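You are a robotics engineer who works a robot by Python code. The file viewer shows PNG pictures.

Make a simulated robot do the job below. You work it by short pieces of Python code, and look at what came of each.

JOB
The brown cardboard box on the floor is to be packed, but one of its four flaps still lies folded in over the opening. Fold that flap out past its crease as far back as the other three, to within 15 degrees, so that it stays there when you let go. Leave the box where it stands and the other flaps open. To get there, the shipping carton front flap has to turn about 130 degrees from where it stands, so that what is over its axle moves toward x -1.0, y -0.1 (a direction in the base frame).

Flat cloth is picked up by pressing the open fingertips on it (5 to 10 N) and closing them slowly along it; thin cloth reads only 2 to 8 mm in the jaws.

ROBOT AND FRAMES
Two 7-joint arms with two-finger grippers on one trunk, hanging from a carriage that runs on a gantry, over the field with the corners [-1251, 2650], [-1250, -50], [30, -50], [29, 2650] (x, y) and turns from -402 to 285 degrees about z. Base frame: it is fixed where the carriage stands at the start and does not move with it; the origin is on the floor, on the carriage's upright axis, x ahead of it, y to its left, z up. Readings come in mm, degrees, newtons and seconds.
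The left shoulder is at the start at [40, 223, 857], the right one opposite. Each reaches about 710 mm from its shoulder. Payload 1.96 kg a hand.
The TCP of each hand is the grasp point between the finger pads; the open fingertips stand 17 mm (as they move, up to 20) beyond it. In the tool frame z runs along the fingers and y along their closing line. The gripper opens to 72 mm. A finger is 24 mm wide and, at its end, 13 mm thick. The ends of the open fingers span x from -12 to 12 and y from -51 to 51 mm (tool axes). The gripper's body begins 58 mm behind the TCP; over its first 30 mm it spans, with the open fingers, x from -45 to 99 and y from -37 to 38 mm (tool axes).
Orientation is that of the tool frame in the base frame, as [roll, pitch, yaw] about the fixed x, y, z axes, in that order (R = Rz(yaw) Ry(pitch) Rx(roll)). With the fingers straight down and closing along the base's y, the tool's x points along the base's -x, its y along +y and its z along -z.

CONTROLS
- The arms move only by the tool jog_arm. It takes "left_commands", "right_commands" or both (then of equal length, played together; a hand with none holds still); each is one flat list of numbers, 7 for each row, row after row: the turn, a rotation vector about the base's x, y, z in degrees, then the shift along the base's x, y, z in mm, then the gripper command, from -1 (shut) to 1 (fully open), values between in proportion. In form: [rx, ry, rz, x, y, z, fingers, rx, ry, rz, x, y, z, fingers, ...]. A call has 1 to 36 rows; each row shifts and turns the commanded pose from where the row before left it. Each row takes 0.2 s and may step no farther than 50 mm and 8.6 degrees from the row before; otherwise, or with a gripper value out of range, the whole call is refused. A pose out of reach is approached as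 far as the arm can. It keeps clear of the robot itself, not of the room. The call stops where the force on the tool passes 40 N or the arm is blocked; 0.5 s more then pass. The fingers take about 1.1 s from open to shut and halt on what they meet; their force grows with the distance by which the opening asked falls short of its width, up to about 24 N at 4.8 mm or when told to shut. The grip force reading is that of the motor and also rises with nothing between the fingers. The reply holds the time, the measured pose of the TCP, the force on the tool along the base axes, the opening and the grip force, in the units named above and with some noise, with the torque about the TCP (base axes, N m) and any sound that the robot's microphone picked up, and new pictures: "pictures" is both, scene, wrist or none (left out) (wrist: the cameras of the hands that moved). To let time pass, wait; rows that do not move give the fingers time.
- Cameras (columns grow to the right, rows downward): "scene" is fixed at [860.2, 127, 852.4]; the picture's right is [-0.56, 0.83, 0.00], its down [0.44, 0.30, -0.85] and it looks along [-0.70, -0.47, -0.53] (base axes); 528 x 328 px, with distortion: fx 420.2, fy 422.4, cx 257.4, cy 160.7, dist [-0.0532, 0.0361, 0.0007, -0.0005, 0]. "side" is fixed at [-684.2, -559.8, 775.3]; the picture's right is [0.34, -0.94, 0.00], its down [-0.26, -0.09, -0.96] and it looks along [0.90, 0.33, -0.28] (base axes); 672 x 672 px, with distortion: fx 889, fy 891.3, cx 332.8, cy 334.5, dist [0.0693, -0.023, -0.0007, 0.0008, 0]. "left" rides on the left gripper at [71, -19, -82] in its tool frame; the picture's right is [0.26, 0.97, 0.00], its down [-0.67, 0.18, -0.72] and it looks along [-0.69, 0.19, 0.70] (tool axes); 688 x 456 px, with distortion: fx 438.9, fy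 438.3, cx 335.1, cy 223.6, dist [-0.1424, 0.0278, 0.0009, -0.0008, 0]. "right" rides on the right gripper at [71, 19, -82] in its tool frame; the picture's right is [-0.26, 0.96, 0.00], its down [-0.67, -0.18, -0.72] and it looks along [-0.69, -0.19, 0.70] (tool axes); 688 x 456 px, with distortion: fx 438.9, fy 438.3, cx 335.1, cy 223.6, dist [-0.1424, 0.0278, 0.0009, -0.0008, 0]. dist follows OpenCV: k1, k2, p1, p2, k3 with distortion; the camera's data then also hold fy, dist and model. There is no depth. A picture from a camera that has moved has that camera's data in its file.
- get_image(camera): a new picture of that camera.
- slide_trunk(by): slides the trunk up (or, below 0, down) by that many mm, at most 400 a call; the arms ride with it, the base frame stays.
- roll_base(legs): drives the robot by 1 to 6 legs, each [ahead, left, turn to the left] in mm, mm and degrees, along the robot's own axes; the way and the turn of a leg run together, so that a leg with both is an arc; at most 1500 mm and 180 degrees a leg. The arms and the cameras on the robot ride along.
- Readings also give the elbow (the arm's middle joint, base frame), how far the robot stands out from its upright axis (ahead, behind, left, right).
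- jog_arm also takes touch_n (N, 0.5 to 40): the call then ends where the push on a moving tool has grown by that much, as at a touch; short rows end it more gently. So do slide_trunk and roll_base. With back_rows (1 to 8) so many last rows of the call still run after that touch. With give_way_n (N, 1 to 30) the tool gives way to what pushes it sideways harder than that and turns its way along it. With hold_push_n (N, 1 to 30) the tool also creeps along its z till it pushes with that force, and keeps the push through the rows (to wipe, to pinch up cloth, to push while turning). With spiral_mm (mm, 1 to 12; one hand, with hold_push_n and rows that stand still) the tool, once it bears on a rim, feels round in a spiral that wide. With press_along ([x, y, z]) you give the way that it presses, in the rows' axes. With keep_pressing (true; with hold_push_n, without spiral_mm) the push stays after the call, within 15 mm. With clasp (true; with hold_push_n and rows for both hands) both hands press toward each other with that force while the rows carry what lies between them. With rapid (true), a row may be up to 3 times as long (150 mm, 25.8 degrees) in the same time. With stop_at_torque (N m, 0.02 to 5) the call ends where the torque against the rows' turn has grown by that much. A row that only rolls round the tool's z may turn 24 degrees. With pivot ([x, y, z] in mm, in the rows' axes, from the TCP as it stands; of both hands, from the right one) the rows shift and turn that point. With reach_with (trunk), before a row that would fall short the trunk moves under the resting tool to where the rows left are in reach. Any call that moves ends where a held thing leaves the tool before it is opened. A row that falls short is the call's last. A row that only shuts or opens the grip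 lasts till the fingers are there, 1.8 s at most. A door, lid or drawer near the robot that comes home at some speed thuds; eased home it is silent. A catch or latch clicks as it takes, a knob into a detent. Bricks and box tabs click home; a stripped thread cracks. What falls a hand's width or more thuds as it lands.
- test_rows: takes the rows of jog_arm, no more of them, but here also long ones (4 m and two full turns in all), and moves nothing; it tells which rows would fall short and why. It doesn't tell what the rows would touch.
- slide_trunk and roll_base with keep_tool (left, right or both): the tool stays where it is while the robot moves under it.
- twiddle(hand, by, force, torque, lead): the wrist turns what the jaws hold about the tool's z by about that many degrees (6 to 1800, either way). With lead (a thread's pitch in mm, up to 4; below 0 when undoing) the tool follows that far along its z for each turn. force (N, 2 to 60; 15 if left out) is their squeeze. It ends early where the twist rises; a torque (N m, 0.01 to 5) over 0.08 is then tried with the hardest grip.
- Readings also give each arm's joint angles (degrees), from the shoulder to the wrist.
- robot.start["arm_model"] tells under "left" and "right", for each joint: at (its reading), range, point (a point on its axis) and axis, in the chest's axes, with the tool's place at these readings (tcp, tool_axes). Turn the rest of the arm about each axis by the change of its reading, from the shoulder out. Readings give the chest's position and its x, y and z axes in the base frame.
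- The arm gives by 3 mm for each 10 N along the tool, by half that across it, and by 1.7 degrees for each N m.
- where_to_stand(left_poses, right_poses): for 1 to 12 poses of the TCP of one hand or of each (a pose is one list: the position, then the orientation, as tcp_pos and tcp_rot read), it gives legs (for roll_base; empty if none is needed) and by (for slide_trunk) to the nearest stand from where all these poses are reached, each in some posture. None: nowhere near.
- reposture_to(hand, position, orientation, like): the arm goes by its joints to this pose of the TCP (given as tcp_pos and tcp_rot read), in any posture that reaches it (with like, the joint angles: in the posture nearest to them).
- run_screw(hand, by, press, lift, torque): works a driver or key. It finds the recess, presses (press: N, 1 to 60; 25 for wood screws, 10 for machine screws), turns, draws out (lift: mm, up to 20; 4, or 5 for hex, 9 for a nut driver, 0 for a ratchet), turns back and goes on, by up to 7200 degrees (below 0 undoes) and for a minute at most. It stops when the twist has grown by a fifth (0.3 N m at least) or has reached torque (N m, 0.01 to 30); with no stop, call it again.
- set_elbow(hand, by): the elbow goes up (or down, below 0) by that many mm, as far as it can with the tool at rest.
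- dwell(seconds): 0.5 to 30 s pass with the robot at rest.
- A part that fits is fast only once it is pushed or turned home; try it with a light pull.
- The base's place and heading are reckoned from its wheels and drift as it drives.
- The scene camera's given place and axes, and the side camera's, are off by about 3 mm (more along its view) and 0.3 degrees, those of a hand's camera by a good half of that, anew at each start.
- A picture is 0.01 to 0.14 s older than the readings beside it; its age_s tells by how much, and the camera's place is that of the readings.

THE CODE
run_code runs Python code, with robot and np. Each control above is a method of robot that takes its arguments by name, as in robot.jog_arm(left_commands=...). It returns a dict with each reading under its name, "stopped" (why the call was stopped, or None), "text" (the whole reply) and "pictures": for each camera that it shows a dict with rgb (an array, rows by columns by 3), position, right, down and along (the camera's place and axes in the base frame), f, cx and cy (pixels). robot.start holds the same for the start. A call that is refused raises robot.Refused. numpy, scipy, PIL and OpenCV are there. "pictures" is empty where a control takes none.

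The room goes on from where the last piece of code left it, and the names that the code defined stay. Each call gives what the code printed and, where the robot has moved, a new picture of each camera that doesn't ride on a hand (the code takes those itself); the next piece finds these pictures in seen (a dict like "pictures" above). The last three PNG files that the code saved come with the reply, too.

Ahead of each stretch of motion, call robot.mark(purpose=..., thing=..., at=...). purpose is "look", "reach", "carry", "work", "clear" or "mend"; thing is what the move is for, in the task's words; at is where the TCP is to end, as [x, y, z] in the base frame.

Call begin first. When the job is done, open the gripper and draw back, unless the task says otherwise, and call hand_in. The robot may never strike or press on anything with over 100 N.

Request:
begin()

```text
The code runs in /workdir/runs/start0.
time: 0.0
left_tcp_pos: [253.6, -23.8, 575.0]
left_tcp_rot: [180.0, -0.1, -179.9]
left_ft_force: [-0.7, -0.4, -0.3]
left_torque: [0.03, 0.01, 0.02]
left_grip_width: 72.1
left_finger_force: 0.1
left_joint angles: [102.6, -7.8, 68.6, 107.5, 64.4, -5.2, 24.1]
left_elbow: [290.8, 161.3, 904.3]
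right_tcp_pos: [212.7, -301.1, 572.4]
right_tcp_rot: [-179.9, 0.0, 180.0]
right_ft_force: [-0.7, 0.0, -0.2]
right_torque: [-0.02, 0.0, 0.0]
right_grip_width: 72.0
right_finger_force: 0.2
right_joint angles: [137.4, 17.4, -17.5, 143.7, 0.3, 9.1, -24.4]
right_elbow: [226.9, -308.2, 1020.1]
trunk travel left (down, up): [-180.0, 660.0]
robot x, y, heading: [-0.7, -1.0, -0.1]
stands out: [356.0, 94.0, 280.0, 371.0]
chest position: [0.3, -0.2, 855.8]
chest axes: [[1.0, 0.0, 0.0], [0.0, 1.0, 0.0], [0.0, 0.0, 1.0]]
at 0 s; pictures: scene, side
```

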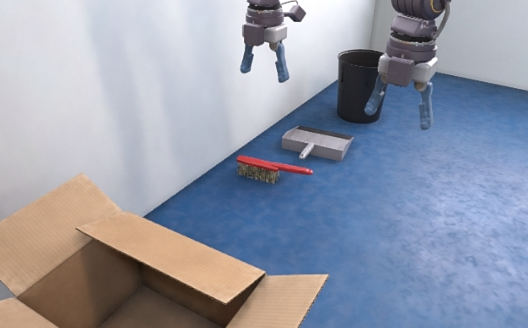

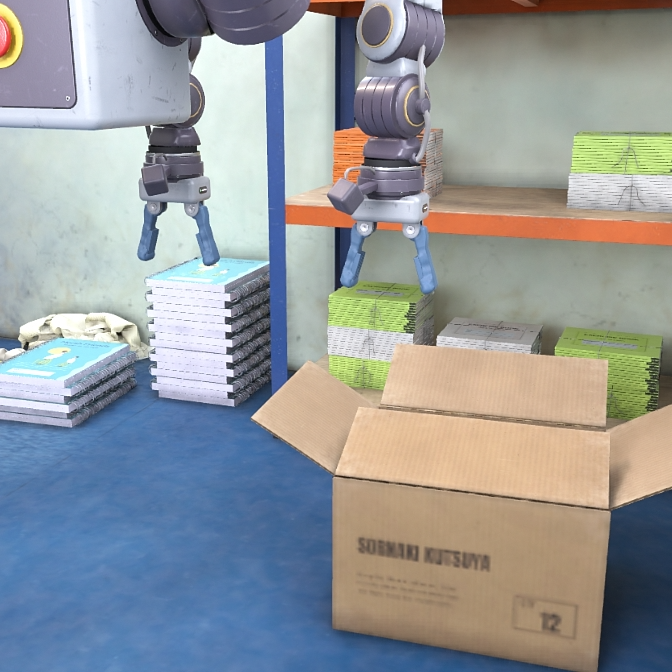

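```python
from PIL import Image
import cv2
print(robot.start.keys())
P={}
for c in ['scene','side','left','right']:
    r=robot.get_image(camera=c)
    p=r['pictures'][c]; P[c]=p
    print(c,{k:v for k,v in p.items() if k!='rgb'})
    Image.fromarray(p['rgb']).save(f'{c}0.png')
Image.fromarray(P['scene']['rgb']).resize((1584,984),Image.LANCZOS).save('scene0x3.png')
print(robot.start['arm_model'])
```

```text
dict_keys(['stopped', 'text', 'time', 'left_tcp_pos', 'left_tcp_rot', 'left_ft_force', 'left_torque', 'left_grip_width', 'left_finger_force', 'left_joint angles', 'left_elbow', 'right_tcp_pos', 'right_tcp_rot', 'right_ft_force', 'right_torque', 'right_grip_width', 'right_finger_force', 'right_joint angles', 'right_elbow', 'trunk travel left (down, up)', 'robot x, y, heading', 'stands out', 'chest position', 'chest axes', 'pictures', 'arm_model'])
scene {'position': array([860.2, 127. , 852.4]), 'right': array([-0.5597,  0.8287,  0.    ]), 'down': array([ 0.4411,  0.2979, -0.8465]), 'along': array([-0.7015, -0.4738, -0.5323]), 'f': 420.2, 'cx': 257.4, 'cy': 160.7, 'fy': 422.4, 'dist': array([-0.0532,  0.0361,  0.0007, -0.0005,  0.    ]), 'model': 'radial', 'age_s': 0.129}
side {'position': array([-684.2, -559.8,  775.3]), 'right': array([ 0.3388, -0.9409,  0.    ]), 'down': array([-0.2627, -0.0946, -0.9602]), 'along': array([ 0.9034,  0.3253, -0.2792]), 'f': 889.0, 'cx': 332.8, 'cy': 334.5, 'fy': 891.3, 'dist': array([ 0.0693, -0.023 , -0.0007,  0.0008,  0.    ]), 'model': 'radial', 'age_s': 0.103}
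left {'position': array([182.6, -40.9, 657.9]), 'right': array([-2.624e-01,  9.650e-01,  2.000e-04]), 'down': array([0.6742, 0.1832, 0.7154]), 'along': array([ 0.6903,  0.1878, -0.6987]), 'f': 438.9, 'cx': 335.1, 'cy': 223.6, 'fy': 438.3, 'dist': array([-0.1424,  0.0278,  0.0009, -0.0008,  0.    ]), 'model': 'radial', 'age_s': 0.129}
right {'position': array([ 139.9, -281.4,  653.9]), 'right': array([2.622e-01, 9.650e-01, 2.000e-04]), 'down': array([ 0.6741, -0.1833,  0.7155]), 'along': array([ 0.6905, -0.1875, -0.6986]), 'f': 438.9, 'cx': 335.1, 'cy': 223.6, 'fy': 438.3, 'dist': array([-0.1424,  0.0278,  0.0009, -0.0008,  0.    ]), 'model': 'radial', 'age_s': 0.117}
{'left': {'at': [102.57, -7.83, 68.56, 107.47, 64.36, -5.19, 24.1], 'range': [[-66.0, 170.0], [-23.0, 147.0], [-147.0, 147.0], [2.0, 144.0], [-84.0, 84.0], [-115.0, 115.0], [-172.0, 172.0]], 'point': [[40.0, 157.9, 0.0], [40.0, 222.7, 0.0], [115.6, 212.0, 16.9], [290.7, 161.6, 45.5], [248.2, -20.8, -40.0], [253.9, -23.3, -109.1], [253.9, -23.3, -164.1]], 'axis': [[0.0, -1.0, 0.0], [-0.2175, 0.0, 0.976], [-0.967, 0.1362, -0.2155], [0.2511, 0.3621, -0.8977], [0.9091, -0.4067, 0.0902], [-0.4084, -0.9128, -0.0003], [0.0001, -0.0004, 1.0]], 'slides': [False, False, False, False, False, False, False], 'tcp': [253.9, -23.3, -282.1], 'tool_axes': [[-1.0, 0.0, 0.0001], [0.0, 1.0, 0.0004], [-0.0001, 0.0004, -1.0]]}, 'right': {'at': [137.39, 17.39, -17.52, 143.74, 0.34, 9.13, -24.43], 'range': [[-66.0, 170.0], [-23.0, 147.0], [-147.0, 147.0], [2.0, 144.0], [-84.0, 84.0], [-115.0, 115.0], [-172.0, 172.0]], 'point': [[40.0, -157.9, 0.0], [40.0, -222.7, 0.0], [90.5, -246.1, 54.9], [226.1, -308.6, 163.3], [222.2, -305.4, -42.5], [212.1, -300.8, -111.1], [212.1, -300.8, -166.1]], 'axis': [[0.0, -1.0, 0.0], [0.736, 0.0, -0.677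], [0.6461, -0.299, 0.7023], [0.4146, 0.91, 0.0059], [-0.8989, 0.4085, 0.1586], [-0.4138, -0.9104, 0.0], [0.0, 0.0, -1.0]], 'slides': [False, False, False, False, False, False, False], 'tcp': [212.1, -300.8, -284.1], 'tool_axes': [[-1.0, 0.0002, 0.0], [0.0002, 1.0, 0.0], [0.0, 0.0, -1.0]]}}
at 0 s; pictures: left0.png, right0.png, scene0x3.png
```

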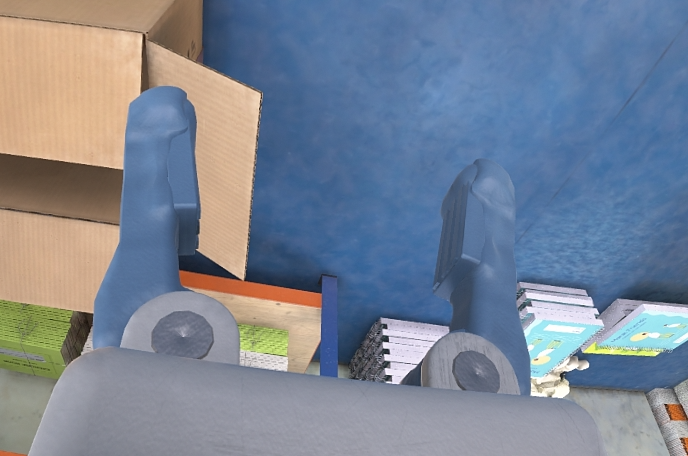

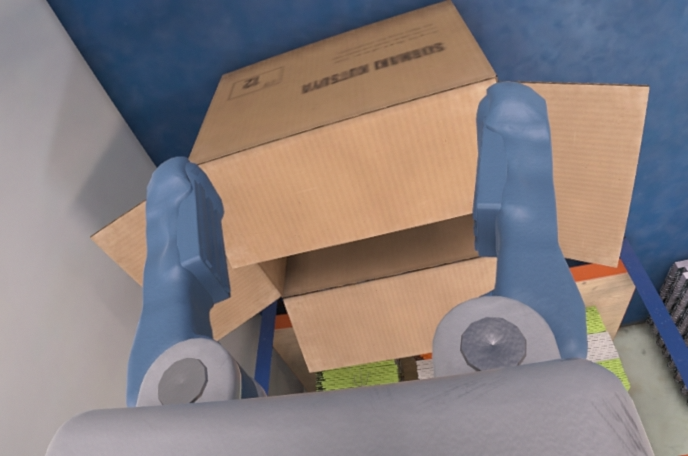

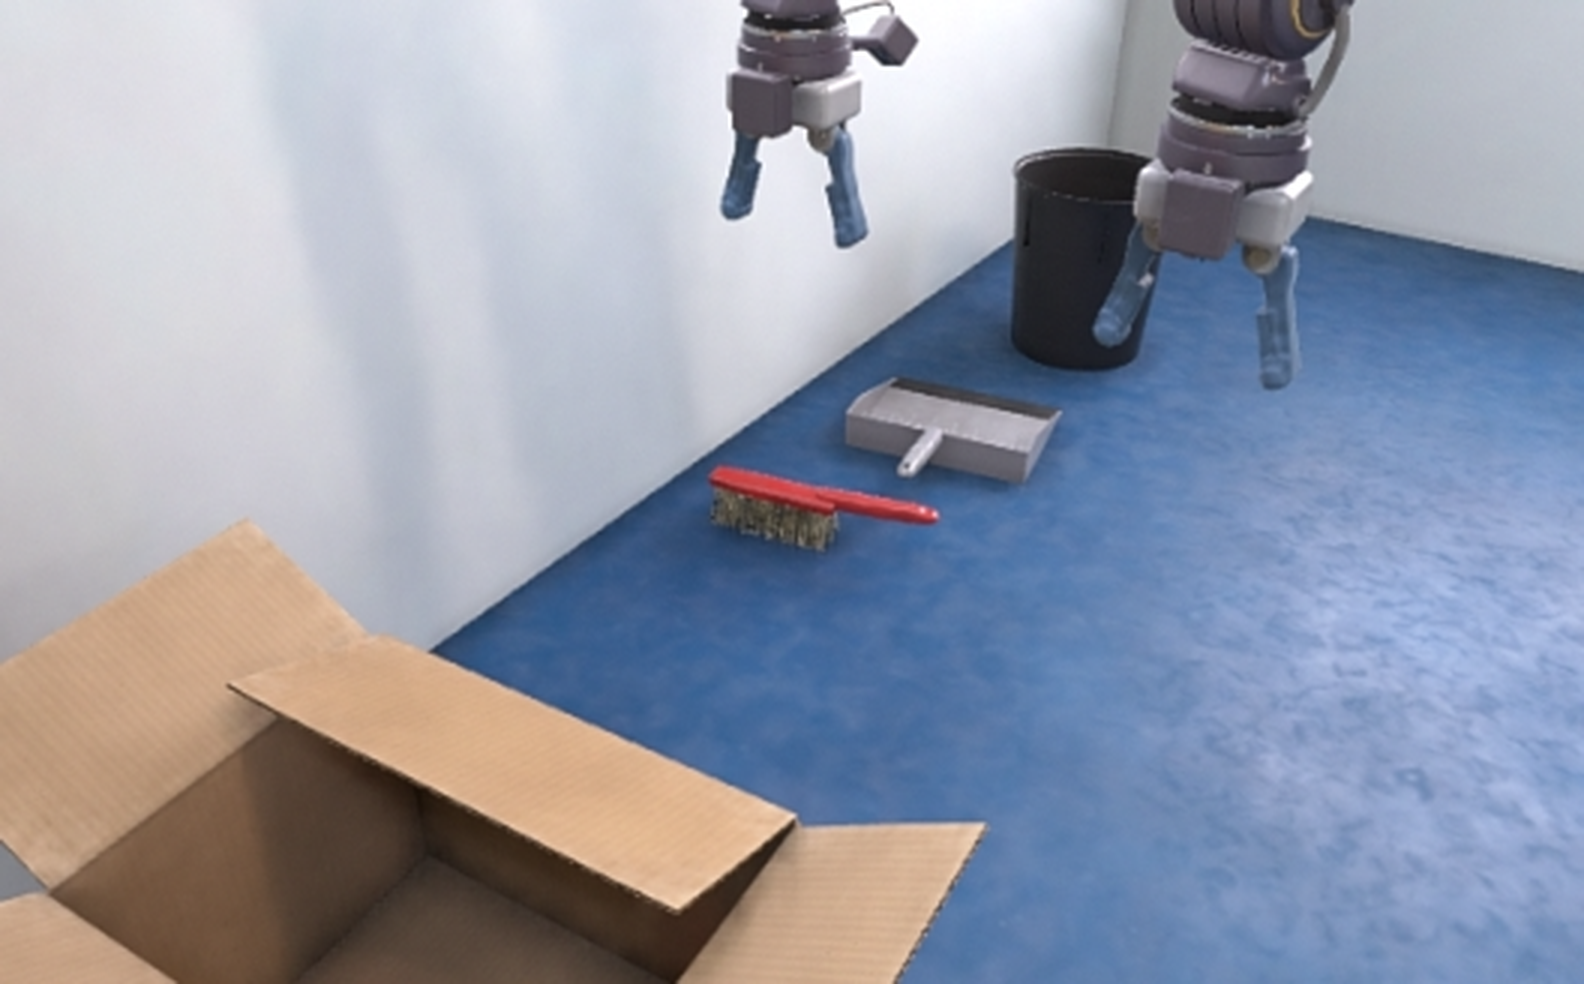

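```python
from PIL import ImageDraw
def crop(p,box,s,name,step=20):
    im=Image.fromarray(p['rgb']).crop(box).resize(((box[2]-box[0])*s,(box[3]-box[1])*s),Image.BICUBIC)
    d=ImageDraw.Draw(im)
    for x in range((box[0]//step+1)*step,box[2],step):
        X=(x-box[0]+.5)*s; d.line([(X,0),(X,8)],fill='red'); d.text((X+2,8),str(x),fill='red')
    for y in range((box[1]//step+1)*step,box[3],step):
        Y=(y-box[1]+.5)*s; d.line([(0,Y),(8,Y)],fill='red'); d.text((10,Y-5),str(y),fill='red')
    im.save(name)
crop(P['side'],(240,320,672,672),3,'a.png')
crop(P['right'],(60,0,688,400),2,'b.png')
crop(P['left'],(0,0,344,340),3,'c.png')
```

```text
at 0 s; pictures: a.png, b.png, c.png
```

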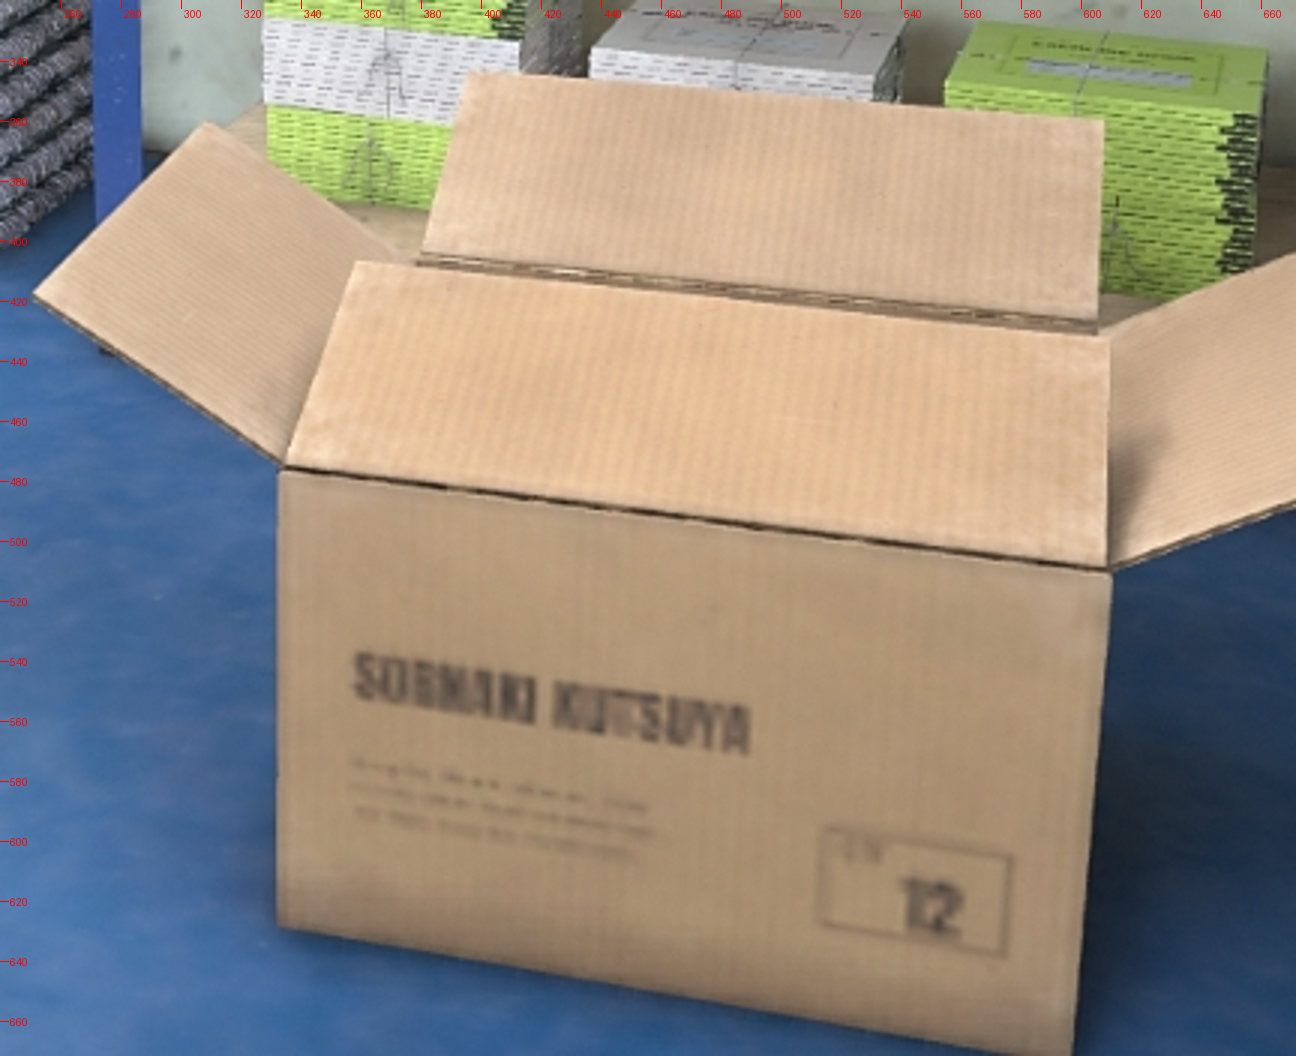

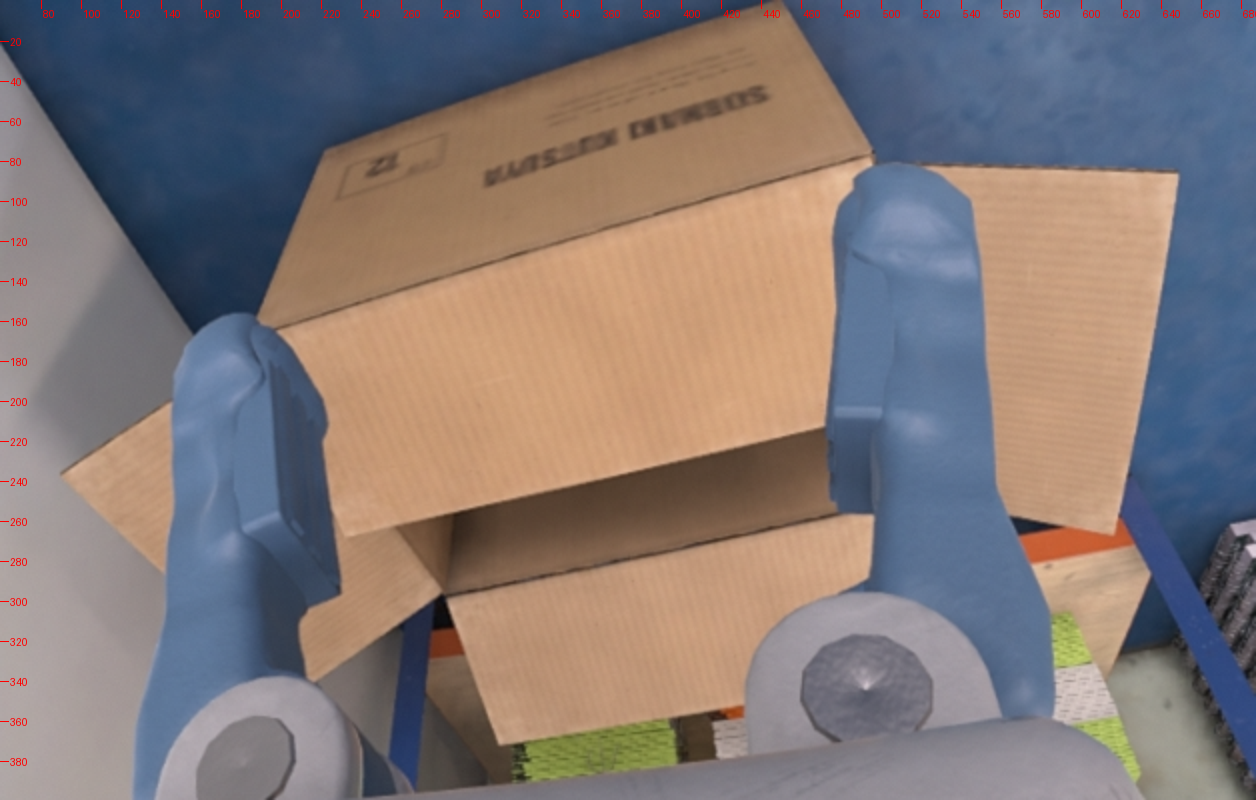

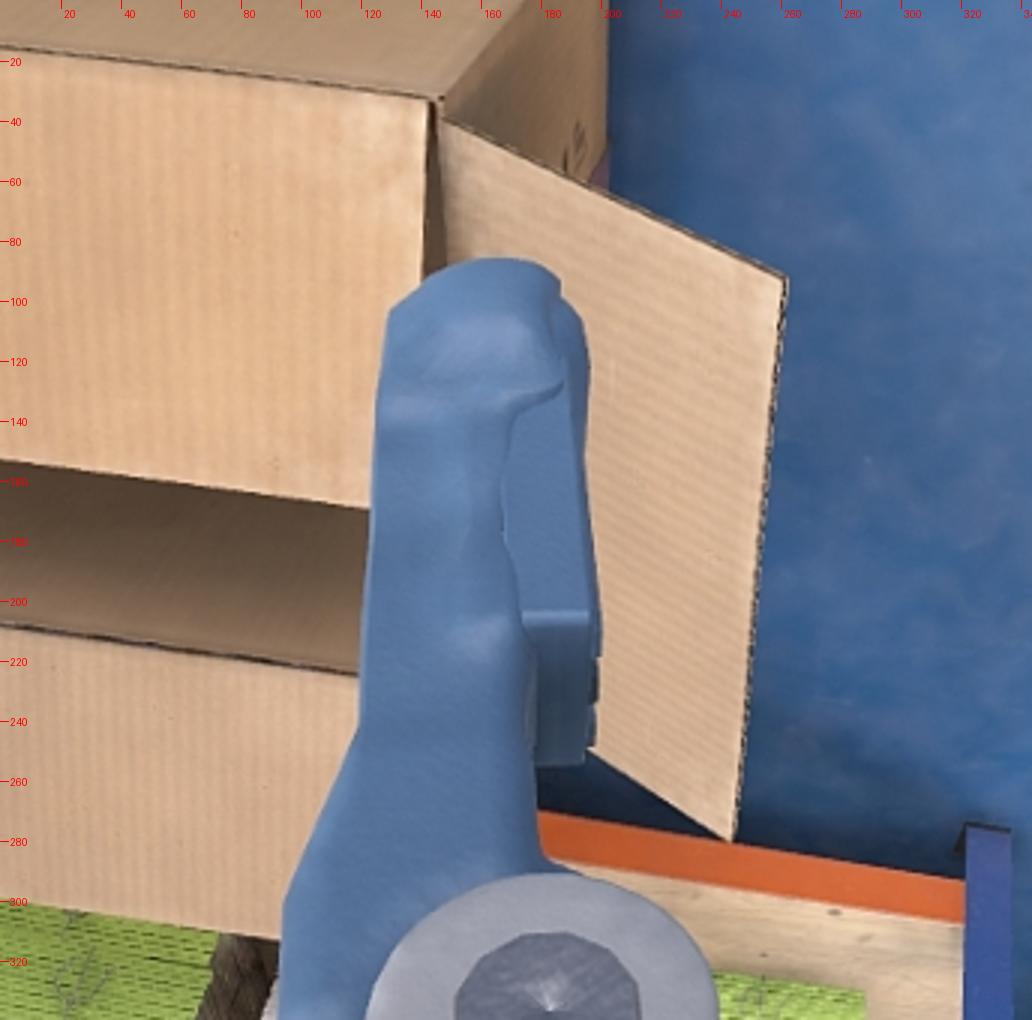

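```python
def K(p): return np.array([[p['f'],0,p['cx']],[0,p['fy'],p['cy']],[0,0,1.]])
def Rc(p): return np.array([p['right'],p['down'],p['along']])
def ray(p,uv):
    n=cv2.undistortPointsIter(np.array([[uv]],float),K(p),np.array(p['dist']),None,None,(3,100,1e-9))[0,0]
    d=Rc(p).T@np.array([n[0],n[1],1]); return np.array(p['position'],float),d/np.linalg.norm(d)
def proj(p,X):
    X=np.atleast_2d(X).astype(float); c=(X-p['position'])@Rc(p).T
    return cv2.projectPoints(c,np.zeros(3),np.zeros(3),K(p),np.array(p['dist']))[0][:,0]
def tri(obs,P=P):
    A=np.zeros((3,3));b=np.zeros(3)
    for c,uv in obs.items():
        o,d=ray(P[c],uv);M=np.eye(3)-np.outer(d,d);A+=M;b+=M@o
    X=np.linalg.solve(A,b)
    return X,{c:np.round(proj(P[c],X)[0]-uv,1).tolist() for c,uv in obs.items()}
O={
'FHL':dict(side=(334.5,474.8),scene=(264.8,271.8),right=(496,77),left=(143.5,32.5)),
'FHR':dict(side=(608.8,508.8),scene=(125.5,211.2)),
'FTL':dict(side=(358.2,406.5),scene=(225.2,303.2)),
'FTR':dict(side=(609.2,432.5),scene=(75.8,227.8),right=(233,267.5)),
'BTR':dict(side=(607.5,359.8),right=(309.5,372)),
'BHR':dict(side=(605.5,427.2),right=(282,297.5),scene=(16.2,296.8)),
'LTF':dict(side=(250.8,417.2),scene=(328.2,273.8),right=(648.5,85.5),left=(261.5,92.5)),
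'LTB':dict(side=(308.2,360.2),right=(616.5,266.5),left=(244.5,280.2)),
'RTF':dict(scene=(81.8,172.2),right=(90,236)),
}
X={}
for k,o in O.items():
    X[k],e=tri(o);print(k,X[k].round(1),e)
def onz(p,uv,z):
    o,d=ray(p,uv);return o+d*(z-o[2])/d[2]
print(onz(P['side'],(331.8,628.2),0),onz(P['right'],(222,74.5),0))
print('wall',onz(P['scene'],(145,216),0),onz(P['scene'],(336,80),0),onz(P['right'],(60,22),0),onz(P['right'],(155,165),0))
print('brush',onz(P['scene'],(240,176),0),onz(P['scene'],(275,182),0))
```

```text
FHL [ 381.6 -177.9  244.7] {'side': [-0.4, -0.6], 'scene': [0.5, 0.3], 'right': [-1.7, 1.7], 'left': [0.5, -1.4]}
FHR [ 408.2 -540.9  245. ] {'side': [1.1, -0.7], 'scene': [0.6, 0.4]}
FTL [ 514.5 -169.2  295.9] {'side': [0.2, -0.0], 'scene': [0.2, 0.1]}
FTR [ 538.1 -528.8  296. ] {'side': [-0.1, -0.1], 'scene': [-0.0, 0.1], 'right': [-0.2, 0.0]}
BTR [ 812.7 -509.4  317.5] {'side': [0.3, -0.4], 'right': [0.2, -0.5]}
BHR [ 686.8 -518.9  245.2] {'side': [-0.1, 0.2], 'right': [0.1, -0.1], 'scene': [-0.3, -0.2]}
LTF [379.9 -52.9 313.4] {'side': [-0.5, -0.2], 'scene': [-0.2, 0.0], 'right': [-0.5, 1.8], 'left': [0.5, -1.8]}
LTB [654.2 -33.9 313.1] {'side': [0.2, -0.6], 'right': [-0.4, 0.4], 'left': [0.8, -1.0]}
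RTF [ 420.2 -662.4  313.4] {'scene': [0.2, 0.2], 'right': [-0.4, 0.4]}
[ 382.91941717 -173.8802327     0.        ] [ 405.53755053 -542.39932301    0.        ]
wall [ 206.83734527 -743.50907184    0.        ] [-1193.88117749  -737.8858196      0.        ] [ 244.48358621 -748.81115315    0.        ] [ 539.6881023  -748.09994509    0.        ]
brush [-142.67972936 -626.018586      0.        ] [-181.52603553 -501.64639135    0.        ]
at 0 s; pictures: none, as the robot has not moved
```

```python
from scipy.spatial.transform import Rotation as Rot
crop(P['side'],(320,170,460,300),7,'a.png',10)
yaw=np.radians(4.05)
U=np.array([np.cos(yaw),np.sin(yaw),0]);H=np.array([-np.sin(yaw),np.cos(yaw),0]);Z=np.array([0,0,1.])
C=(X['FHL']+X['FHR'])/2
print(C)
for k in X: d=X[k]-C;print(k,np.round([d@U,d@H,d@Z],1))
def dirv(a): a=np.radians(a);return np.cos(a)*U+np.sin(a)*Z
def toolR(phi,psi,sgn=1):
    ps=np.radians(psi)
    z=-(np.cos(ps)*dirv(phi)+np.sin(ps)*H)
    y=sgn*dirv(phi-90)
    return np.column_stack([np.cross(y,z),y,z])
def eul(R): return Rot.from_matrix(R).as_euler('xyz',degrees=True)
print(toolR(90,0).round(2))
for psi in (0,20,35):
  for phi0 in (21,40,55,70):
    poses=[list(C+20*H+132*dirv(t))+list(eul(toolR(max(t,phi0),psi))) for t in (21,55,90,120,150,180)]
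    try:
        r=robot.where_to_stand(right_poses=[[float(v) for v in p] for p in poses]);print(psi,phi0,r['text'])
    except Exception as e: print(psi,phi0,e)
```

```text
[ 394.94228516 -359.42169477  244.85804431]
FHL [ -0.4 182.   -0.2]
FHR [   0.4 -182.     0.2]
FTL [132.7 181.3  51.1]
FTR [ 130.9 -179.    51.1]
BTR [ 406.1 -179.1   72.6]
BHR [ 279.9 -179.7    0.4]
LTF [  6.6 306.8  68.5]
LTB [281.6 306.4  68.2]
RTF [   3.8 -304.    68.6]
[[-0.07  1.   -0.  ]
 [ 1.    0.07 -0.  ]
 [ 0.    0.   -1.  ]]
0 21 legs: None
by: None
0 40 legs: None
by: None
0 55 legs: None
by: None
0 70 legs: None
by: None
20 21 legs: None
by: None
20 40 legs: None
by: None
20 55 legs: None
by: None
20 70 legs: None
by: None
35 21 legs: None
by: None
35 40 legs: None
by: None
35 55 legs: None
by: None
35 70 legs: None
by: None
at 0 s; pictures: scene, side, a.png
```

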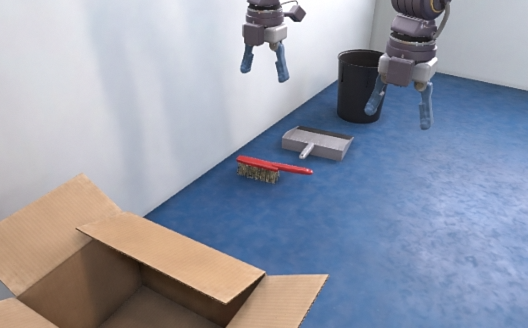

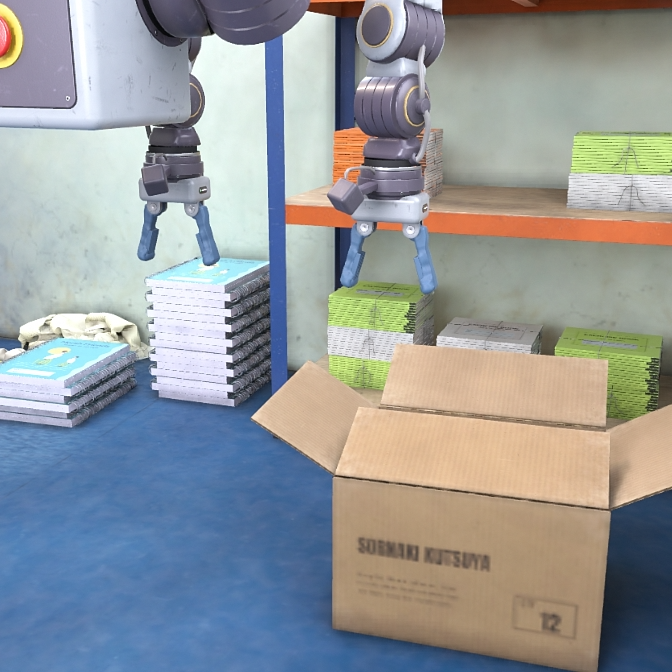

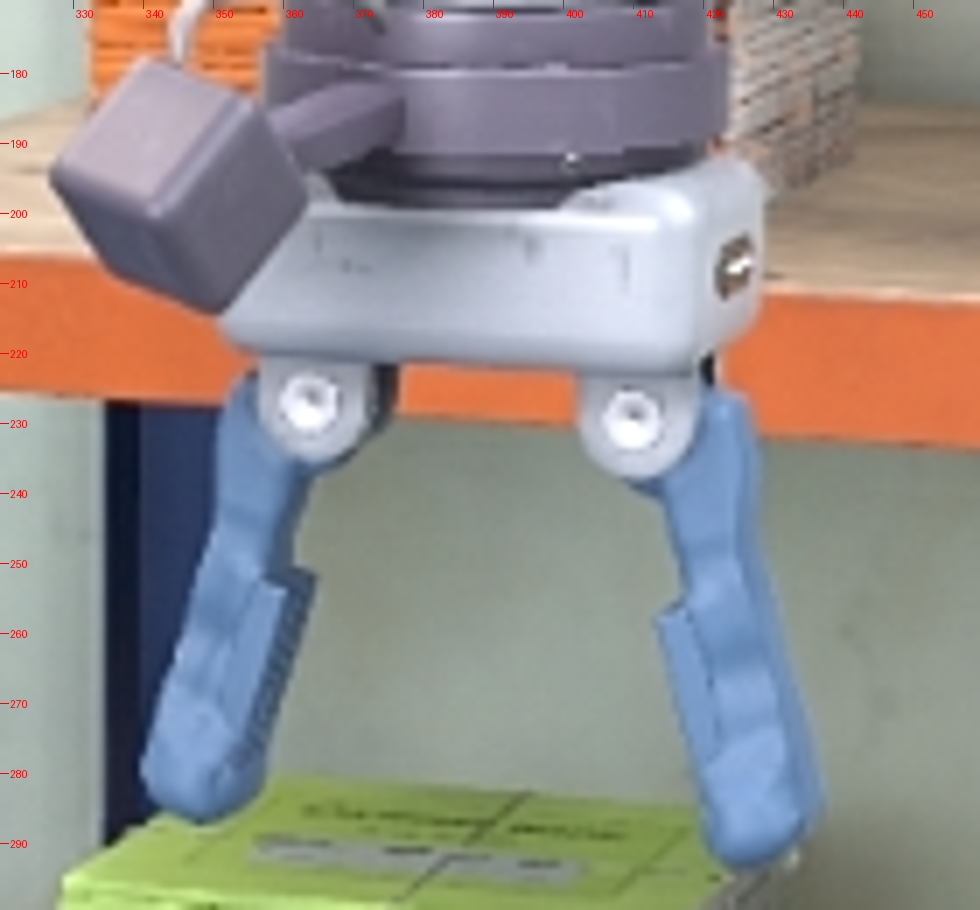

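```python
from scipy.optimize import least_squares
AM=robot.start['arm_model']
def fk(q,hand='right'):
    m=AM[hand];R=np.eye(3);t=np.zeros(3);pts=[]
    for i in range(7):
        p=np.array(m['point'][i]);a=np.array(m['axis'][i]);a=a/np.linalg.norm(a)
        pts.append(R@p+t)
        Ri=cv2.Rodrigues(a*np.radians(q[i]-m['at'][i]))[0]
        t=t+R@(p-Ri@p);R=R@Ri
    return R@np.array(m['tcp'])+t,R@np.array(m['tool_axes']).T,np.array(pts)
def ik(p,R,chest,head,q0,hand='right',w=0.02):
    Rz=Rot.from_euler('z',head,degrees=True).as_matrix()
    pc=Rz.T@(p-np.array(chest));Rcc=Rz.T@R
    rg=np.array(AM[hand]['range'])
    def f(q):
        t,Rq,_=fk(q,hand)
        return np.r_[t-pc,200*cv2.Rodrigues(Rq@Rcc.T)[0].ravel(),w*(q-q0)]
    s=least_squares(f,np.clip(q0,rg[:,0]+3.1,rg[:,1]-3.1),bounds=(rg[:,0]+3,rg[:,1]-3),max_nfev=60)
    return s.x,np.linalg.norm(s.fun[:6]),(Rz@fk(s.x,hand)[2].T).T+chest
for poses in ([[540,-340,280,180,0,180]],[[540,-240,280,180,0,180]],[[520,-340,280]+list(eul(toolR(65,0)))],[[520,-240,280]+list(eul(toolR(75,0)))],[[280,-340,230]+list(eul(toolR(110,0)))]):
    print(np.round(poses),robot.where_to_stand(right_poses=[[float(v) for v in p] for p in poses])['text'])
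q0=np.array(robot.start['right_joint angles'])
for head in (20,35,50,65):
  for psi in (0,20):
    print('head',head,'psi',psi)
    q=q0.copy()
    for t,phi in ((21,55),(55,65),(90,80),(120,95),(150,110),(180,125),(210,140)):
        q,e,pts=ik(C+15*H+125*dirv(t)+10*dirv(t-90),toolR(phi,psi),[20,-40,690],head,q)
        print('  ',t,q.round(0),round(e,1),pts[3].round(0))
```

```text
[[ 540 -340  280  180    0  180]] legs: [[27.3, -49.6, 0.0], [0.0, 0.0, 30.0]]
by: -100.0
[[ 540 -240  280  180    0  180]] legs: [[27.3, -49.6, 0.0], [0.0, 0.0, 60.0]]
by: -100.0
[[ 520. -340.  280. -155.    0.   94.]] legs: None
by: None
[[ 520. -240.  280. -165.    0.   94.]] legs: [[27.3, -49.6, 0.0], [0.0, 0.0, 60.0]]
by: -100.0
[[ 280. -340.  230.  160.    0.   94.]] legs: []
by: -100.0
head 20 psi 0
   21 [ 64.  27.   4.  12.   0. -87.  77.] 15.1 [ 360. -279.  565.]
   55 [104.  30.  -8.  71.  10. -55.  68.] 0.0 [ 389. -287.  718.]
   90 [129.  34. -21. 110.   6. -21.  65.] 0.0 [ 356. -317.  802.]
   120 [135.  41. -34. 131.  -4.  13.  54.] 0.0 [ 335. -358.  805.]
   150 [128.  67. -43. 133. -31.  37.  16.] 0.0 [ 291. -442.  725.]
   180 [131. 105. -48. 116. -50.  29. -22.] 0.0 [ 169. -485.  619.]
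   210 [143. 129. -51.  87. -56.  10. -27.] 0.0 [ 107. -446.  535.]
head 20 psi 20
   21 [ 64.  19. -14.  12.   0. -84.  81.] 6.5 [ 360. -252.  558.]
   55 [102.  15. -15.  76.  15. -48.  73.] 0.2 [ 394. -218.  714.]
   90 [120.  15. -17. 114.  14. -13.  80.] 0.0 [ 375. -229.  793.]
   120 [119.  19. -19. 134.  12.  24.  87.] 0.0 [ 378. -244.  784.]
   150 [ 95.  26.  -7. 136.  25.  63. 104.] 0.0 [ 394. -268.  682.]
   180 [ 67.  40.  11. 121.  20.  87.  92.] 0.0 [ 355. -331.  587.]
   210 [46. 33. 20. 95. 13. 94. 94.] 0.0 [ 314. -313.  516.]
head 35 psi 0
   21 [ 71.  46.   8.  35.  14. -75.  60.] 0.1 [ 421. -255.  603.]
   55 [117.  52. -17.  83.  20. -45.  57.] 0.0 [ 423. -287.  736.]
   90 [144.  47. -47. 117.   4. -15.  58.] 0.0 [ 389. -305.  809.]
   120 [148.  54. -68. 133. -17.  15.  41.] 0.0 [ 375. -338.  798.]
   150 [142.  81. -81. 130. -56.  31.   4.] 0.0 [ 341. -406.  699.]
   180 [140. 110. -79. 109. -76.  28. -14.] 0.0 [ 259. -432.  599.]
   210 [145. 133. -75.  74. -79.  21.  -9.] 0.0 [ 192. -402.  524.]
head 35 psi 20
   21 [ 76.  34.  -5.  45.  23. -64.  60.] 0.1 [ 431. -205.  612.]
   55 [110.  38. -16.  89.  26. -35.  64.] 0.0 [ 438. -222.  734.]
   90 [131.  39. -30. 122.  21.  -2.  72.] 0.0 [ 414. -248.  799.]
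   120 [130.  48. -37. 139.  14.  36.  72.] 0.0 [ 411. -286.  778.]
   150 [ 73.  17. -27. 137. -14.  75. 106.] 0.1 [ 417. -140.  594.]
   180 [ 52.  38.   1. 119. -16.  94.  85.] 0.0 [ 391. -249.  542.]
   210 [ 31.  38.  21.  92. -17.  98.  81.] 0.0 [ 337. -274.  494.]
head 50 psi 0
   21 [ 69.  67.  12.  47.  14. -66.  56.] 0.1 [ 457. -235.  626.]
   55 [ 75. 100.  63.  75.  74. -22.  18.] 0.0 [ 402. -337.  683.]
   90 [ 75. 131.  70. 113.  66.  -2.  26.] 0.0 [ 284. -404.  720.]
   120 [ 58. 144.  51. 130.  24.  11.  15.] 0.0 [ 233. -398.  780.]
   150 [ 68. 144.  13. 125. -21.  14. -12.] 0.0 [ 208. -409.  744.]
   180 [ 95. 144. -21. 103. -53.   7. -19.] 0.0 [ 190. -409.  644.]
   210 [132. 144. -66.  64. -81.  20.   2.] 9.3 [ 216. -360.  529.]
head 50 psi 20
   21 [ 78.  55.  -3.  58.  24. -53.  57.] 0.1 [ 470. -184.  633.]
   55 [119.  53. -36.  96.  17. -28.  63.] 0.0 [ 471. -190.  739.]
   90 [133.  48. -57. 125.   2.   4.  67.] 0.0 [ 457. -191.  787.]
   120 [133.  61. -70. 138. -18.  40.  52.] 0.0 [ 453. -244.  754.]
   150 [124. 101. -73. 130. -80.  55. -11.] 0.1 [ 369. -359.  640.]
   180 [114. 137. -46. 106. -81.  39. -30.] 0.0 [ 225. -394.  589.]
   210 [135. 144. -63.  74. -81.  41.  -9.] 18.1 [ 222. -353.  521.]
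head 65 psi 0
   21 [167. 100. -78.  44.  33. -62.  33.] 8.6 [ 463. -214.  621.]
   55 [ 167.   76. -100.   84.  -11.  -42.   60.] 0.0 [ 475. -204.  729.]
   90 [ 167.   68. -118.  110.  -33.  -13.   51.] 0.0 [ 468. -201.  764.]
   120 [ 155.   90. -131.  117.  -72.   13.   35.] 0.0 [ 465. -230.  680.]
   150 [105. 117. -71. 108. -81.  21.  12.] 0.0 [ 381. -313.  645.]
   180 [110. 144. -59.  83. -81.  17.   5.] 0.0 [ 274. -341.  598.]
   210 [134. 144. -84.  63. -81.  39.  22.] 45.7 [ 289. -300.  531.]
head 65 psi 20
   21 [ 64.  74.   4.  60.  12. -49.  59.] 0.1 [ 488. -154.  633.]
   55 [102.  61. -55.  94. -21. -24.  76.] 0.0 [ 501. -103.  696.]
   90 [105.  60. -69. 121. -34.   9.  67.] 0.0 [ 500. -100.  709.]
   120 [105.  80. -71. 130. -51.  38.  42.] 0.0 [ 485. -187.  687.]
   150 [109. 116. -67. 120. -80.  48.   1.] 0.0 [ 386. -308.  636.]
   180 [112. 144. -53.  96. -81.  40. -10.] 6.1 [ 276. -338.  592.]
   210 [ 167.  144. -124.   74.  -30.   95.   84.] 7.5 [ 333. -214.  475.]
at 0 s; pictures: scene, side
```

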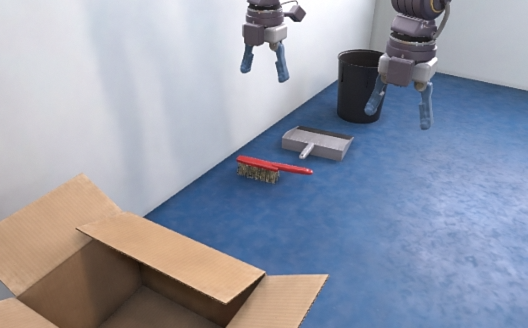

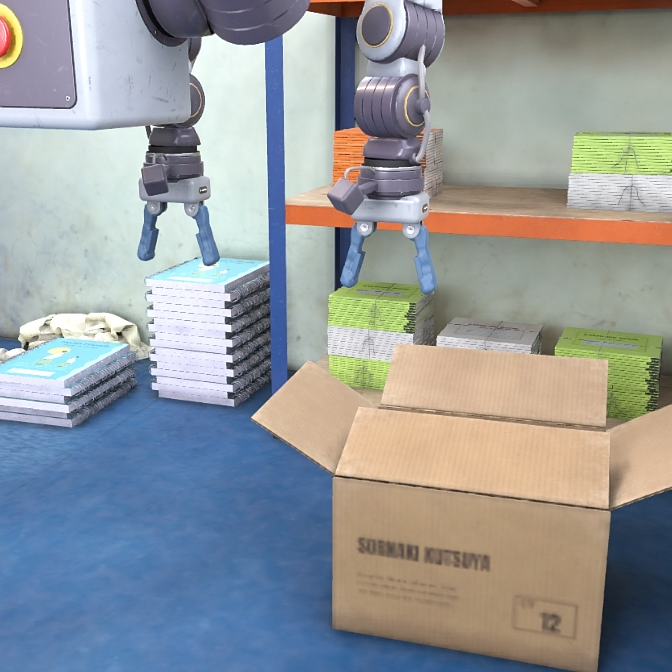

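```python
L=142.5
def toolR2(phi):
    z=-dirv(phi);y=H
    return np.column_stack([np.cross(y,z),y,z])
def phi_of(t): return 60+(t-21)*0.26
S0=12.
def arc_pose(t,gap=0.):
    phi=phi_of(t)
    depth=np.interp(t,[21,75],[27,21])
    if t<phi: c=L*dirv(t)+(14+gap)*dirv(phi-90)-depth*dirv(phi)
    else: c=(L-depth)*dirv(t)+(14+gap)*dirv(t-90)
    return C+S0*H+c+5*dirv(phi),toolR2(phi)
for head,zc in ((35,690),(42,690),(42,710),(50,700)):
    print(head,zc);q=q0.copy()
    for t,g in ((21,12),(21,0),(55,0),(90,0),(120,0),(150,0),(180,0),(210,0)):
        p,R=arc_pose(t,g)
        q,e,pts=ik(p,R,[24,-43,zc],head,q)
        print('  ',t,p.round(0),q.round(0),round(e,1),pts[3].round(0))
print('books',onz(P['side'],(160,397),0),onz(P['side'],(235,407),0),onz(P['side'],(72,428),0),'post',onz(P['left'],(328,276),0),onz(P['right'],(272,305),0))
```

```text
35 690
   21 [ 538. -337.  264.] [ 61.  45.  13.  22.   0. -77. -18.] 0.3 [ 412. -265.  575.]
   21 [ 528. -338.  270.] [ 72.  47.   5.  37.   1. -69. -19.] 0.0 [ 426. -264.  608.]
   55 [ 482. -341.  340.] [116.  47. -27.  86.   2. -41. -23.] 0.0 [ 432. -271.  743.]
   90 [ 409. -346.  371.] [135.  42. -47. 115.  -6. -18. -28.] 0.0 [ 409. -276.  804.]
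   120 [ 346. -351.  362.] [137.  46. -58. 130. -15.   4. -39.] 0.0 [ 401. -301.  800.]
   150 [ 296. -354.  323.] [135.  64. -64. 132. -26.  23. -57.] 0.0 [ 386. -361.  746.]
   180 [ 272. -356.  264.] [134.  87. -64. 122. -35.  31. -74.] 0.0 [ 335. -416.  674.]
   210 [ 281. -355.  201.] [139. 105. -63. 105. -37.  30. -83.] 0.0 [ 284. -432.  612.]
42 690
   21 [ 538. -337.  264.] [ 65.  55.  11.  35.  -1. -69. -19.] 0.1 [ 438. -254.  601.]
   21 [ 528. -338.  270.] [ 73.  56.   4.  45.   1. -64. -21.] 0.0 [ 445. -254.  622.]
   55 [ 482. -341.  340.] [120.  52. -39.  89.  -7. -39. -21.] 0.0 [ 450. -250.  744.]
   90 [ 409. -346.  371.] [133.  45. -60. 116. -18. -15. -29.] 0.0 [ 435. -244.  794.]
   120 [ 346. -351.  362.] [134.  51. -70. 129. -27.   5. -43.] 0.0 [ 430. -273.  783.]
   150 [ 296. -354.  323.] [133.  71. -75. 130. -39.  22. -61.] 0.0 [ 410. -337.  726.]
   180 [ 272. -356.  264.] [134.  92. -74. 119. -46.  30. -75.] 0.0 [ 361. -389.  659.]
   210 [ 281. -355.  201.] [139. 109. -72. 101. -47.  29. -79.] 0.0 [ 314. -402.  603.]
42 710
   21 [ 538. -337.  264.] [ 48.  52.  24.  18.   0. -75. -20.] 0.5 [ 417. -254.  578.]
   21 [ 528. -338.  270.] [ 62.  55.  15.  35.   4. -67. -23.] 0.0 [ 435. -254.  613.]
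   55 [ 482. -341.  340.] [100.  87.  37.  74.  68. -21. -66.] 0.0 [ 401. -352.  693.]
   90 [ 409. -346.  371.] [ 93. 118.  62. 107.  78.   3. -63.] 0.0 [ 292. -427.  691.]
   120 [ 346. -351.  362.] [ 91. 137.  59. 124.  69.  15. -68.] 0.0 [ 205. -443.  693.]
   150 [ 296. -354.  323.] [ 82. 144.  40. 126.  35.  23. -85.] 0.0 [ 165. -441.  716.]
   180 [ 272. -356.  264.] [  90.  144.   16.  116.    5.   23. -103.] 0.0 [ 156. -438.  683.]
   210 [ 281. -355.  201.] [ 107.  144.   -2.   99.  -11.   17. -110.] 0.0 [ 160. -425.  623.]
50 700
   21 [ 538. -337.  264.] [ 53.  64.  22.  36.  -2. -67. -21.] 0.2 [ 449. -242.  606.]
   21 [ 528. -338.  270.] [ 63.  66.  13.  45.   0. -62. -24.] 0.0 [ 457. -241.  626.]
   55 [ 482. -341.  340.] [ 67. 101.  67.  79.  65. -21. -67.] 0.0 [ 404. -342.  699.]
   90 [ 409. -346.  371.] [ 67. 126.  70. 111.  59.  -5. -62.] 0.0 [ 312. -397.  743.]
   120 [ 346. -351.  362.] [ 69. 142.  58. 125.  47.   8. -70.] 0.0 [ 238. -411.  754.]
   150 [ 296. -354.  323.] [ 68. 144.  33. 126.  16.  16. -85.] 0.0 [ 221. -412.  755.]
   180 [ 272. -356.  264.] [ 83. 144.   9. 114.  -7.  17. -99.] 0.0 [ 205. -417.  700.]
   210 [ 281. -355.  201.] [ 101.  144.   -9.   97.  -21.   13. -103.] 0.0 [ 204. -408.  631.]
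books [ 1.14960185e+03  5.61869274e+02 -1.13686838e-13] [ 1.14925200e+03  3.53946648e+02 -1.13686838e-13] [903.84828116 645.68001018   0.        ] post [1014.6409024   167.42050303    0.        ] [1041.33992307 -699.92228196    0.        ]
at 0 s; pictures: none, as the robot has not moved
```

```python
T=np.radians(42);S_=np.sin(T)/T;C_=(1-np.cos(T))/T
a,l=np.linalg.solve([[S_,-C_],[C_,S_]],[24,-42])
Rz=Rot.from_euler('z',42,degrees=True).as_matrix()
end=Rz@np.array(robot.start['right_tcp_pos'])+[24,-42,-165]
robot.mark(purpose='reach',thing='the flap folded in over the opening of the cardboard box',at=[float(v) for v in end.round(0)])
r=robot.roll_base(legs=[[float(a),float(l),42]]);print(r['stopped'],r['robot x, y, heading'],r['right_tcp_pos'])
if not r['stopped']:
    r=robot.slide_trunk(by=-165)
print(r['text'])
p=robot.get_image(camera='right')['pictures']['right'];Image.fromarray(p['rgb']).save('r.png')
```

```text
None [22.4, -40.2, 42.1] [382.7, -124.6, 572.9]
time: 5.3
left_tcp_pos: [227.2, 110.0, 409.9]
left_tcp_rot: [180.0, 0.0, -138.0]
left_ft_force: [-0.2, 0.0, 0.1]
left_torque: [-0.01, 0.0, 0.01]
left_grip_width: 72.1
left_finger_force: 0.1
left_joint angles: [102.7, -7.9, 68.5, 107.5, 64.3, -5.3, 24.2]
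left_elbow: [132.5, 270.6, 738.7]
right_tcp_pos: [382.9, -123.9, 408.1]
right_tcp_rot: [-179.9, 0.1, -138.0]
right_ft_force: [0.0, -0.5, 0.3]
right_torque: [0.0, 0.01, 0.01]
right_grip_width: 72.0
right_finger_force: 0.0
right_joint angles: [137.5, 17.4, -17.4, 143.7, 0.5, 9.0, -24.4]
right_elbow: [398.6, -121.7, 852.8]
trunk travel left (down, up): [-15.0, 825.0]
robot x, y, heading: [22.4, -40.3, 42.1]
stands out: [357.0, 94.0, 280.0, 371.0]
chest position: [23.9, -41.9, 692.2]
chest axes: [[0.743, 0.6693, 0.0002], [-0.6693, 0.743, -0.0001], [-0.0002, -0.0001, 1.0]]
at 5 s; pictures: scene, side, r.png
```

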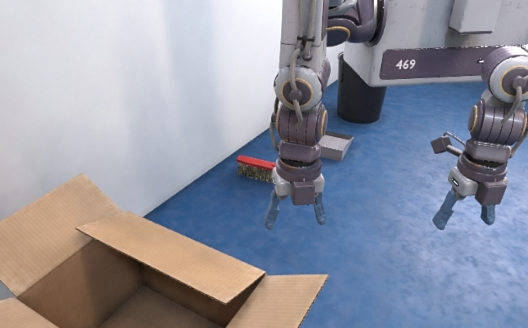

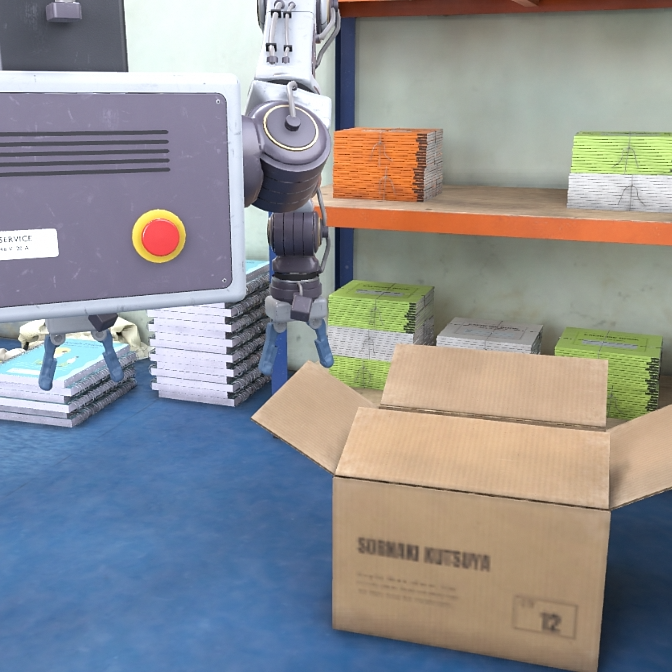

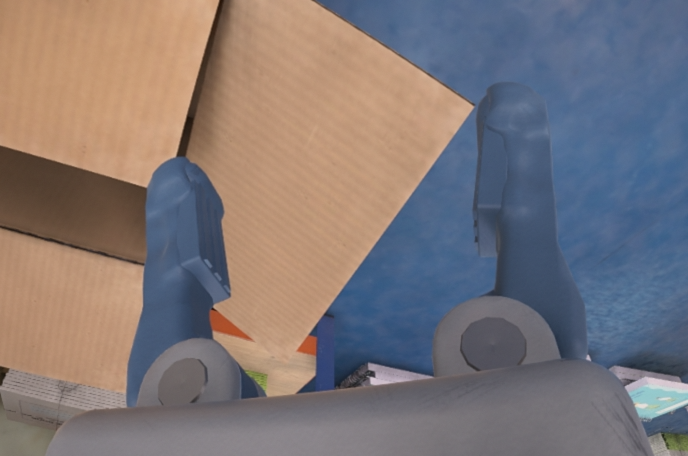

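```python
from scipy.spatial.transform import Slerp
print(proj(p,X['LTF']),proj(p,X['LTB']))
def cur(r): return np.array(r['right_tcp_pos'],float),Rot.from_euler('xyz',r['right_tcp_rot'],degrees=True).as_matrix()
def rows(start,poses,g=1.):
    out=[];p0,R0=start
    for p1,R1 in poses:
        out+=list(Rot.from_matrix(R1@R0.T).as_rotvec(degrees=True))+list(p1-p0)+[g];p0,R0=p1,R1
    return [float(v) for v in out]
st=cur(r)
pe,Re=arc_pose(21,9)
B=[st[0],st[0]+np.array([90,-110,0]),pe+125*dirv(62),pe]
ss=np.linspace(0,1,400)
cv=np.array([(1-s)**3*B[0]+3*s*(1-s)**2*B[1]+3*s*s*(1-s)*B[2]+s**3*B[3] for s in ss])
al=np.r_[0,np.cumsum(np.linalg.norm(np.diff(cv,axis=0),axis=1))]
N=15
w=np.array([.4,.8,1,1.1,1.1,1.1,1.1,1,.9,.8,.7,.6,.5,.4,.25]);fr=np.cumsum(w)/w.sum()
sl=Slerp([0,1],Rot.from_matrix([st[1],Re]))
app=[(np.array([np.interp(f*al[-1],al,cv[:,i]) for i in range(3)]),sl(min(1,f/0.8)).as_matrix()) for f in fr]
for pp,R in app:
    d=pp-C;tips=[pp+R@np.array([12,y,17])-C for y in(-45,45)]
    print(np.round([d@U,d@H,d@Z]),[np.round([t@U,t@Z]).tolist() for t in tips])
arc=[arc_pose(t) for t in np.linspace(24,190,20)]
print(robot.test_rows(right_commands=rows(st,app+arc))['text'])
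```

```text
[[474.59646218 104.05585366]] [[286.27886302 362.55970813]]
[ 12. 226. 163.] [[28.0, 146.0], [-25.0, 147.0]]
[ 26. 207. 163.] [[39.0, 146.0], [-10.0, 147.0]]
[ 44. 183. 161.] [[53.0, 144.0], [10.0, 147.0]]
[ 64. 158. 157.] [[69.0, 141.0], [32.0, 145.0]]
[ 85. 133. 152.] [[85.0, 137.0], [54.0, 141.0]]
[105. 108. 145.] [[101.0, 131.0], [76.0, 134.0]]
[124.  83. 135.] [[116.0, 122.0], [98.0, 125.0]]
[140.  62. 122.] [[127.0, 110.0], [116.0, 112.0]]
[151.  43. 106.] [[135.0, 95.0], [130.0, 97.0]]
[157.  29.  88.] [[139.0, 79.0], [138.0, 79.0]]
[158.  20.  69.] [[139.0, 60.0], [139.0, 60.0]]
[155.  15.  52.] [[136.0, 43.0], [136.0, 43.0]]
[150.  13.  38.] [[131.0, 29.0], [131.0, 29.0]]
[145.  12.  27.] [[126.0, 18.0], [126.0, 18.0]]
[142.  12.  21.] [[123.0, 12.0], [123.0, 12.0]]
every row is in reach
at 5 s; pictures: scene, side
```

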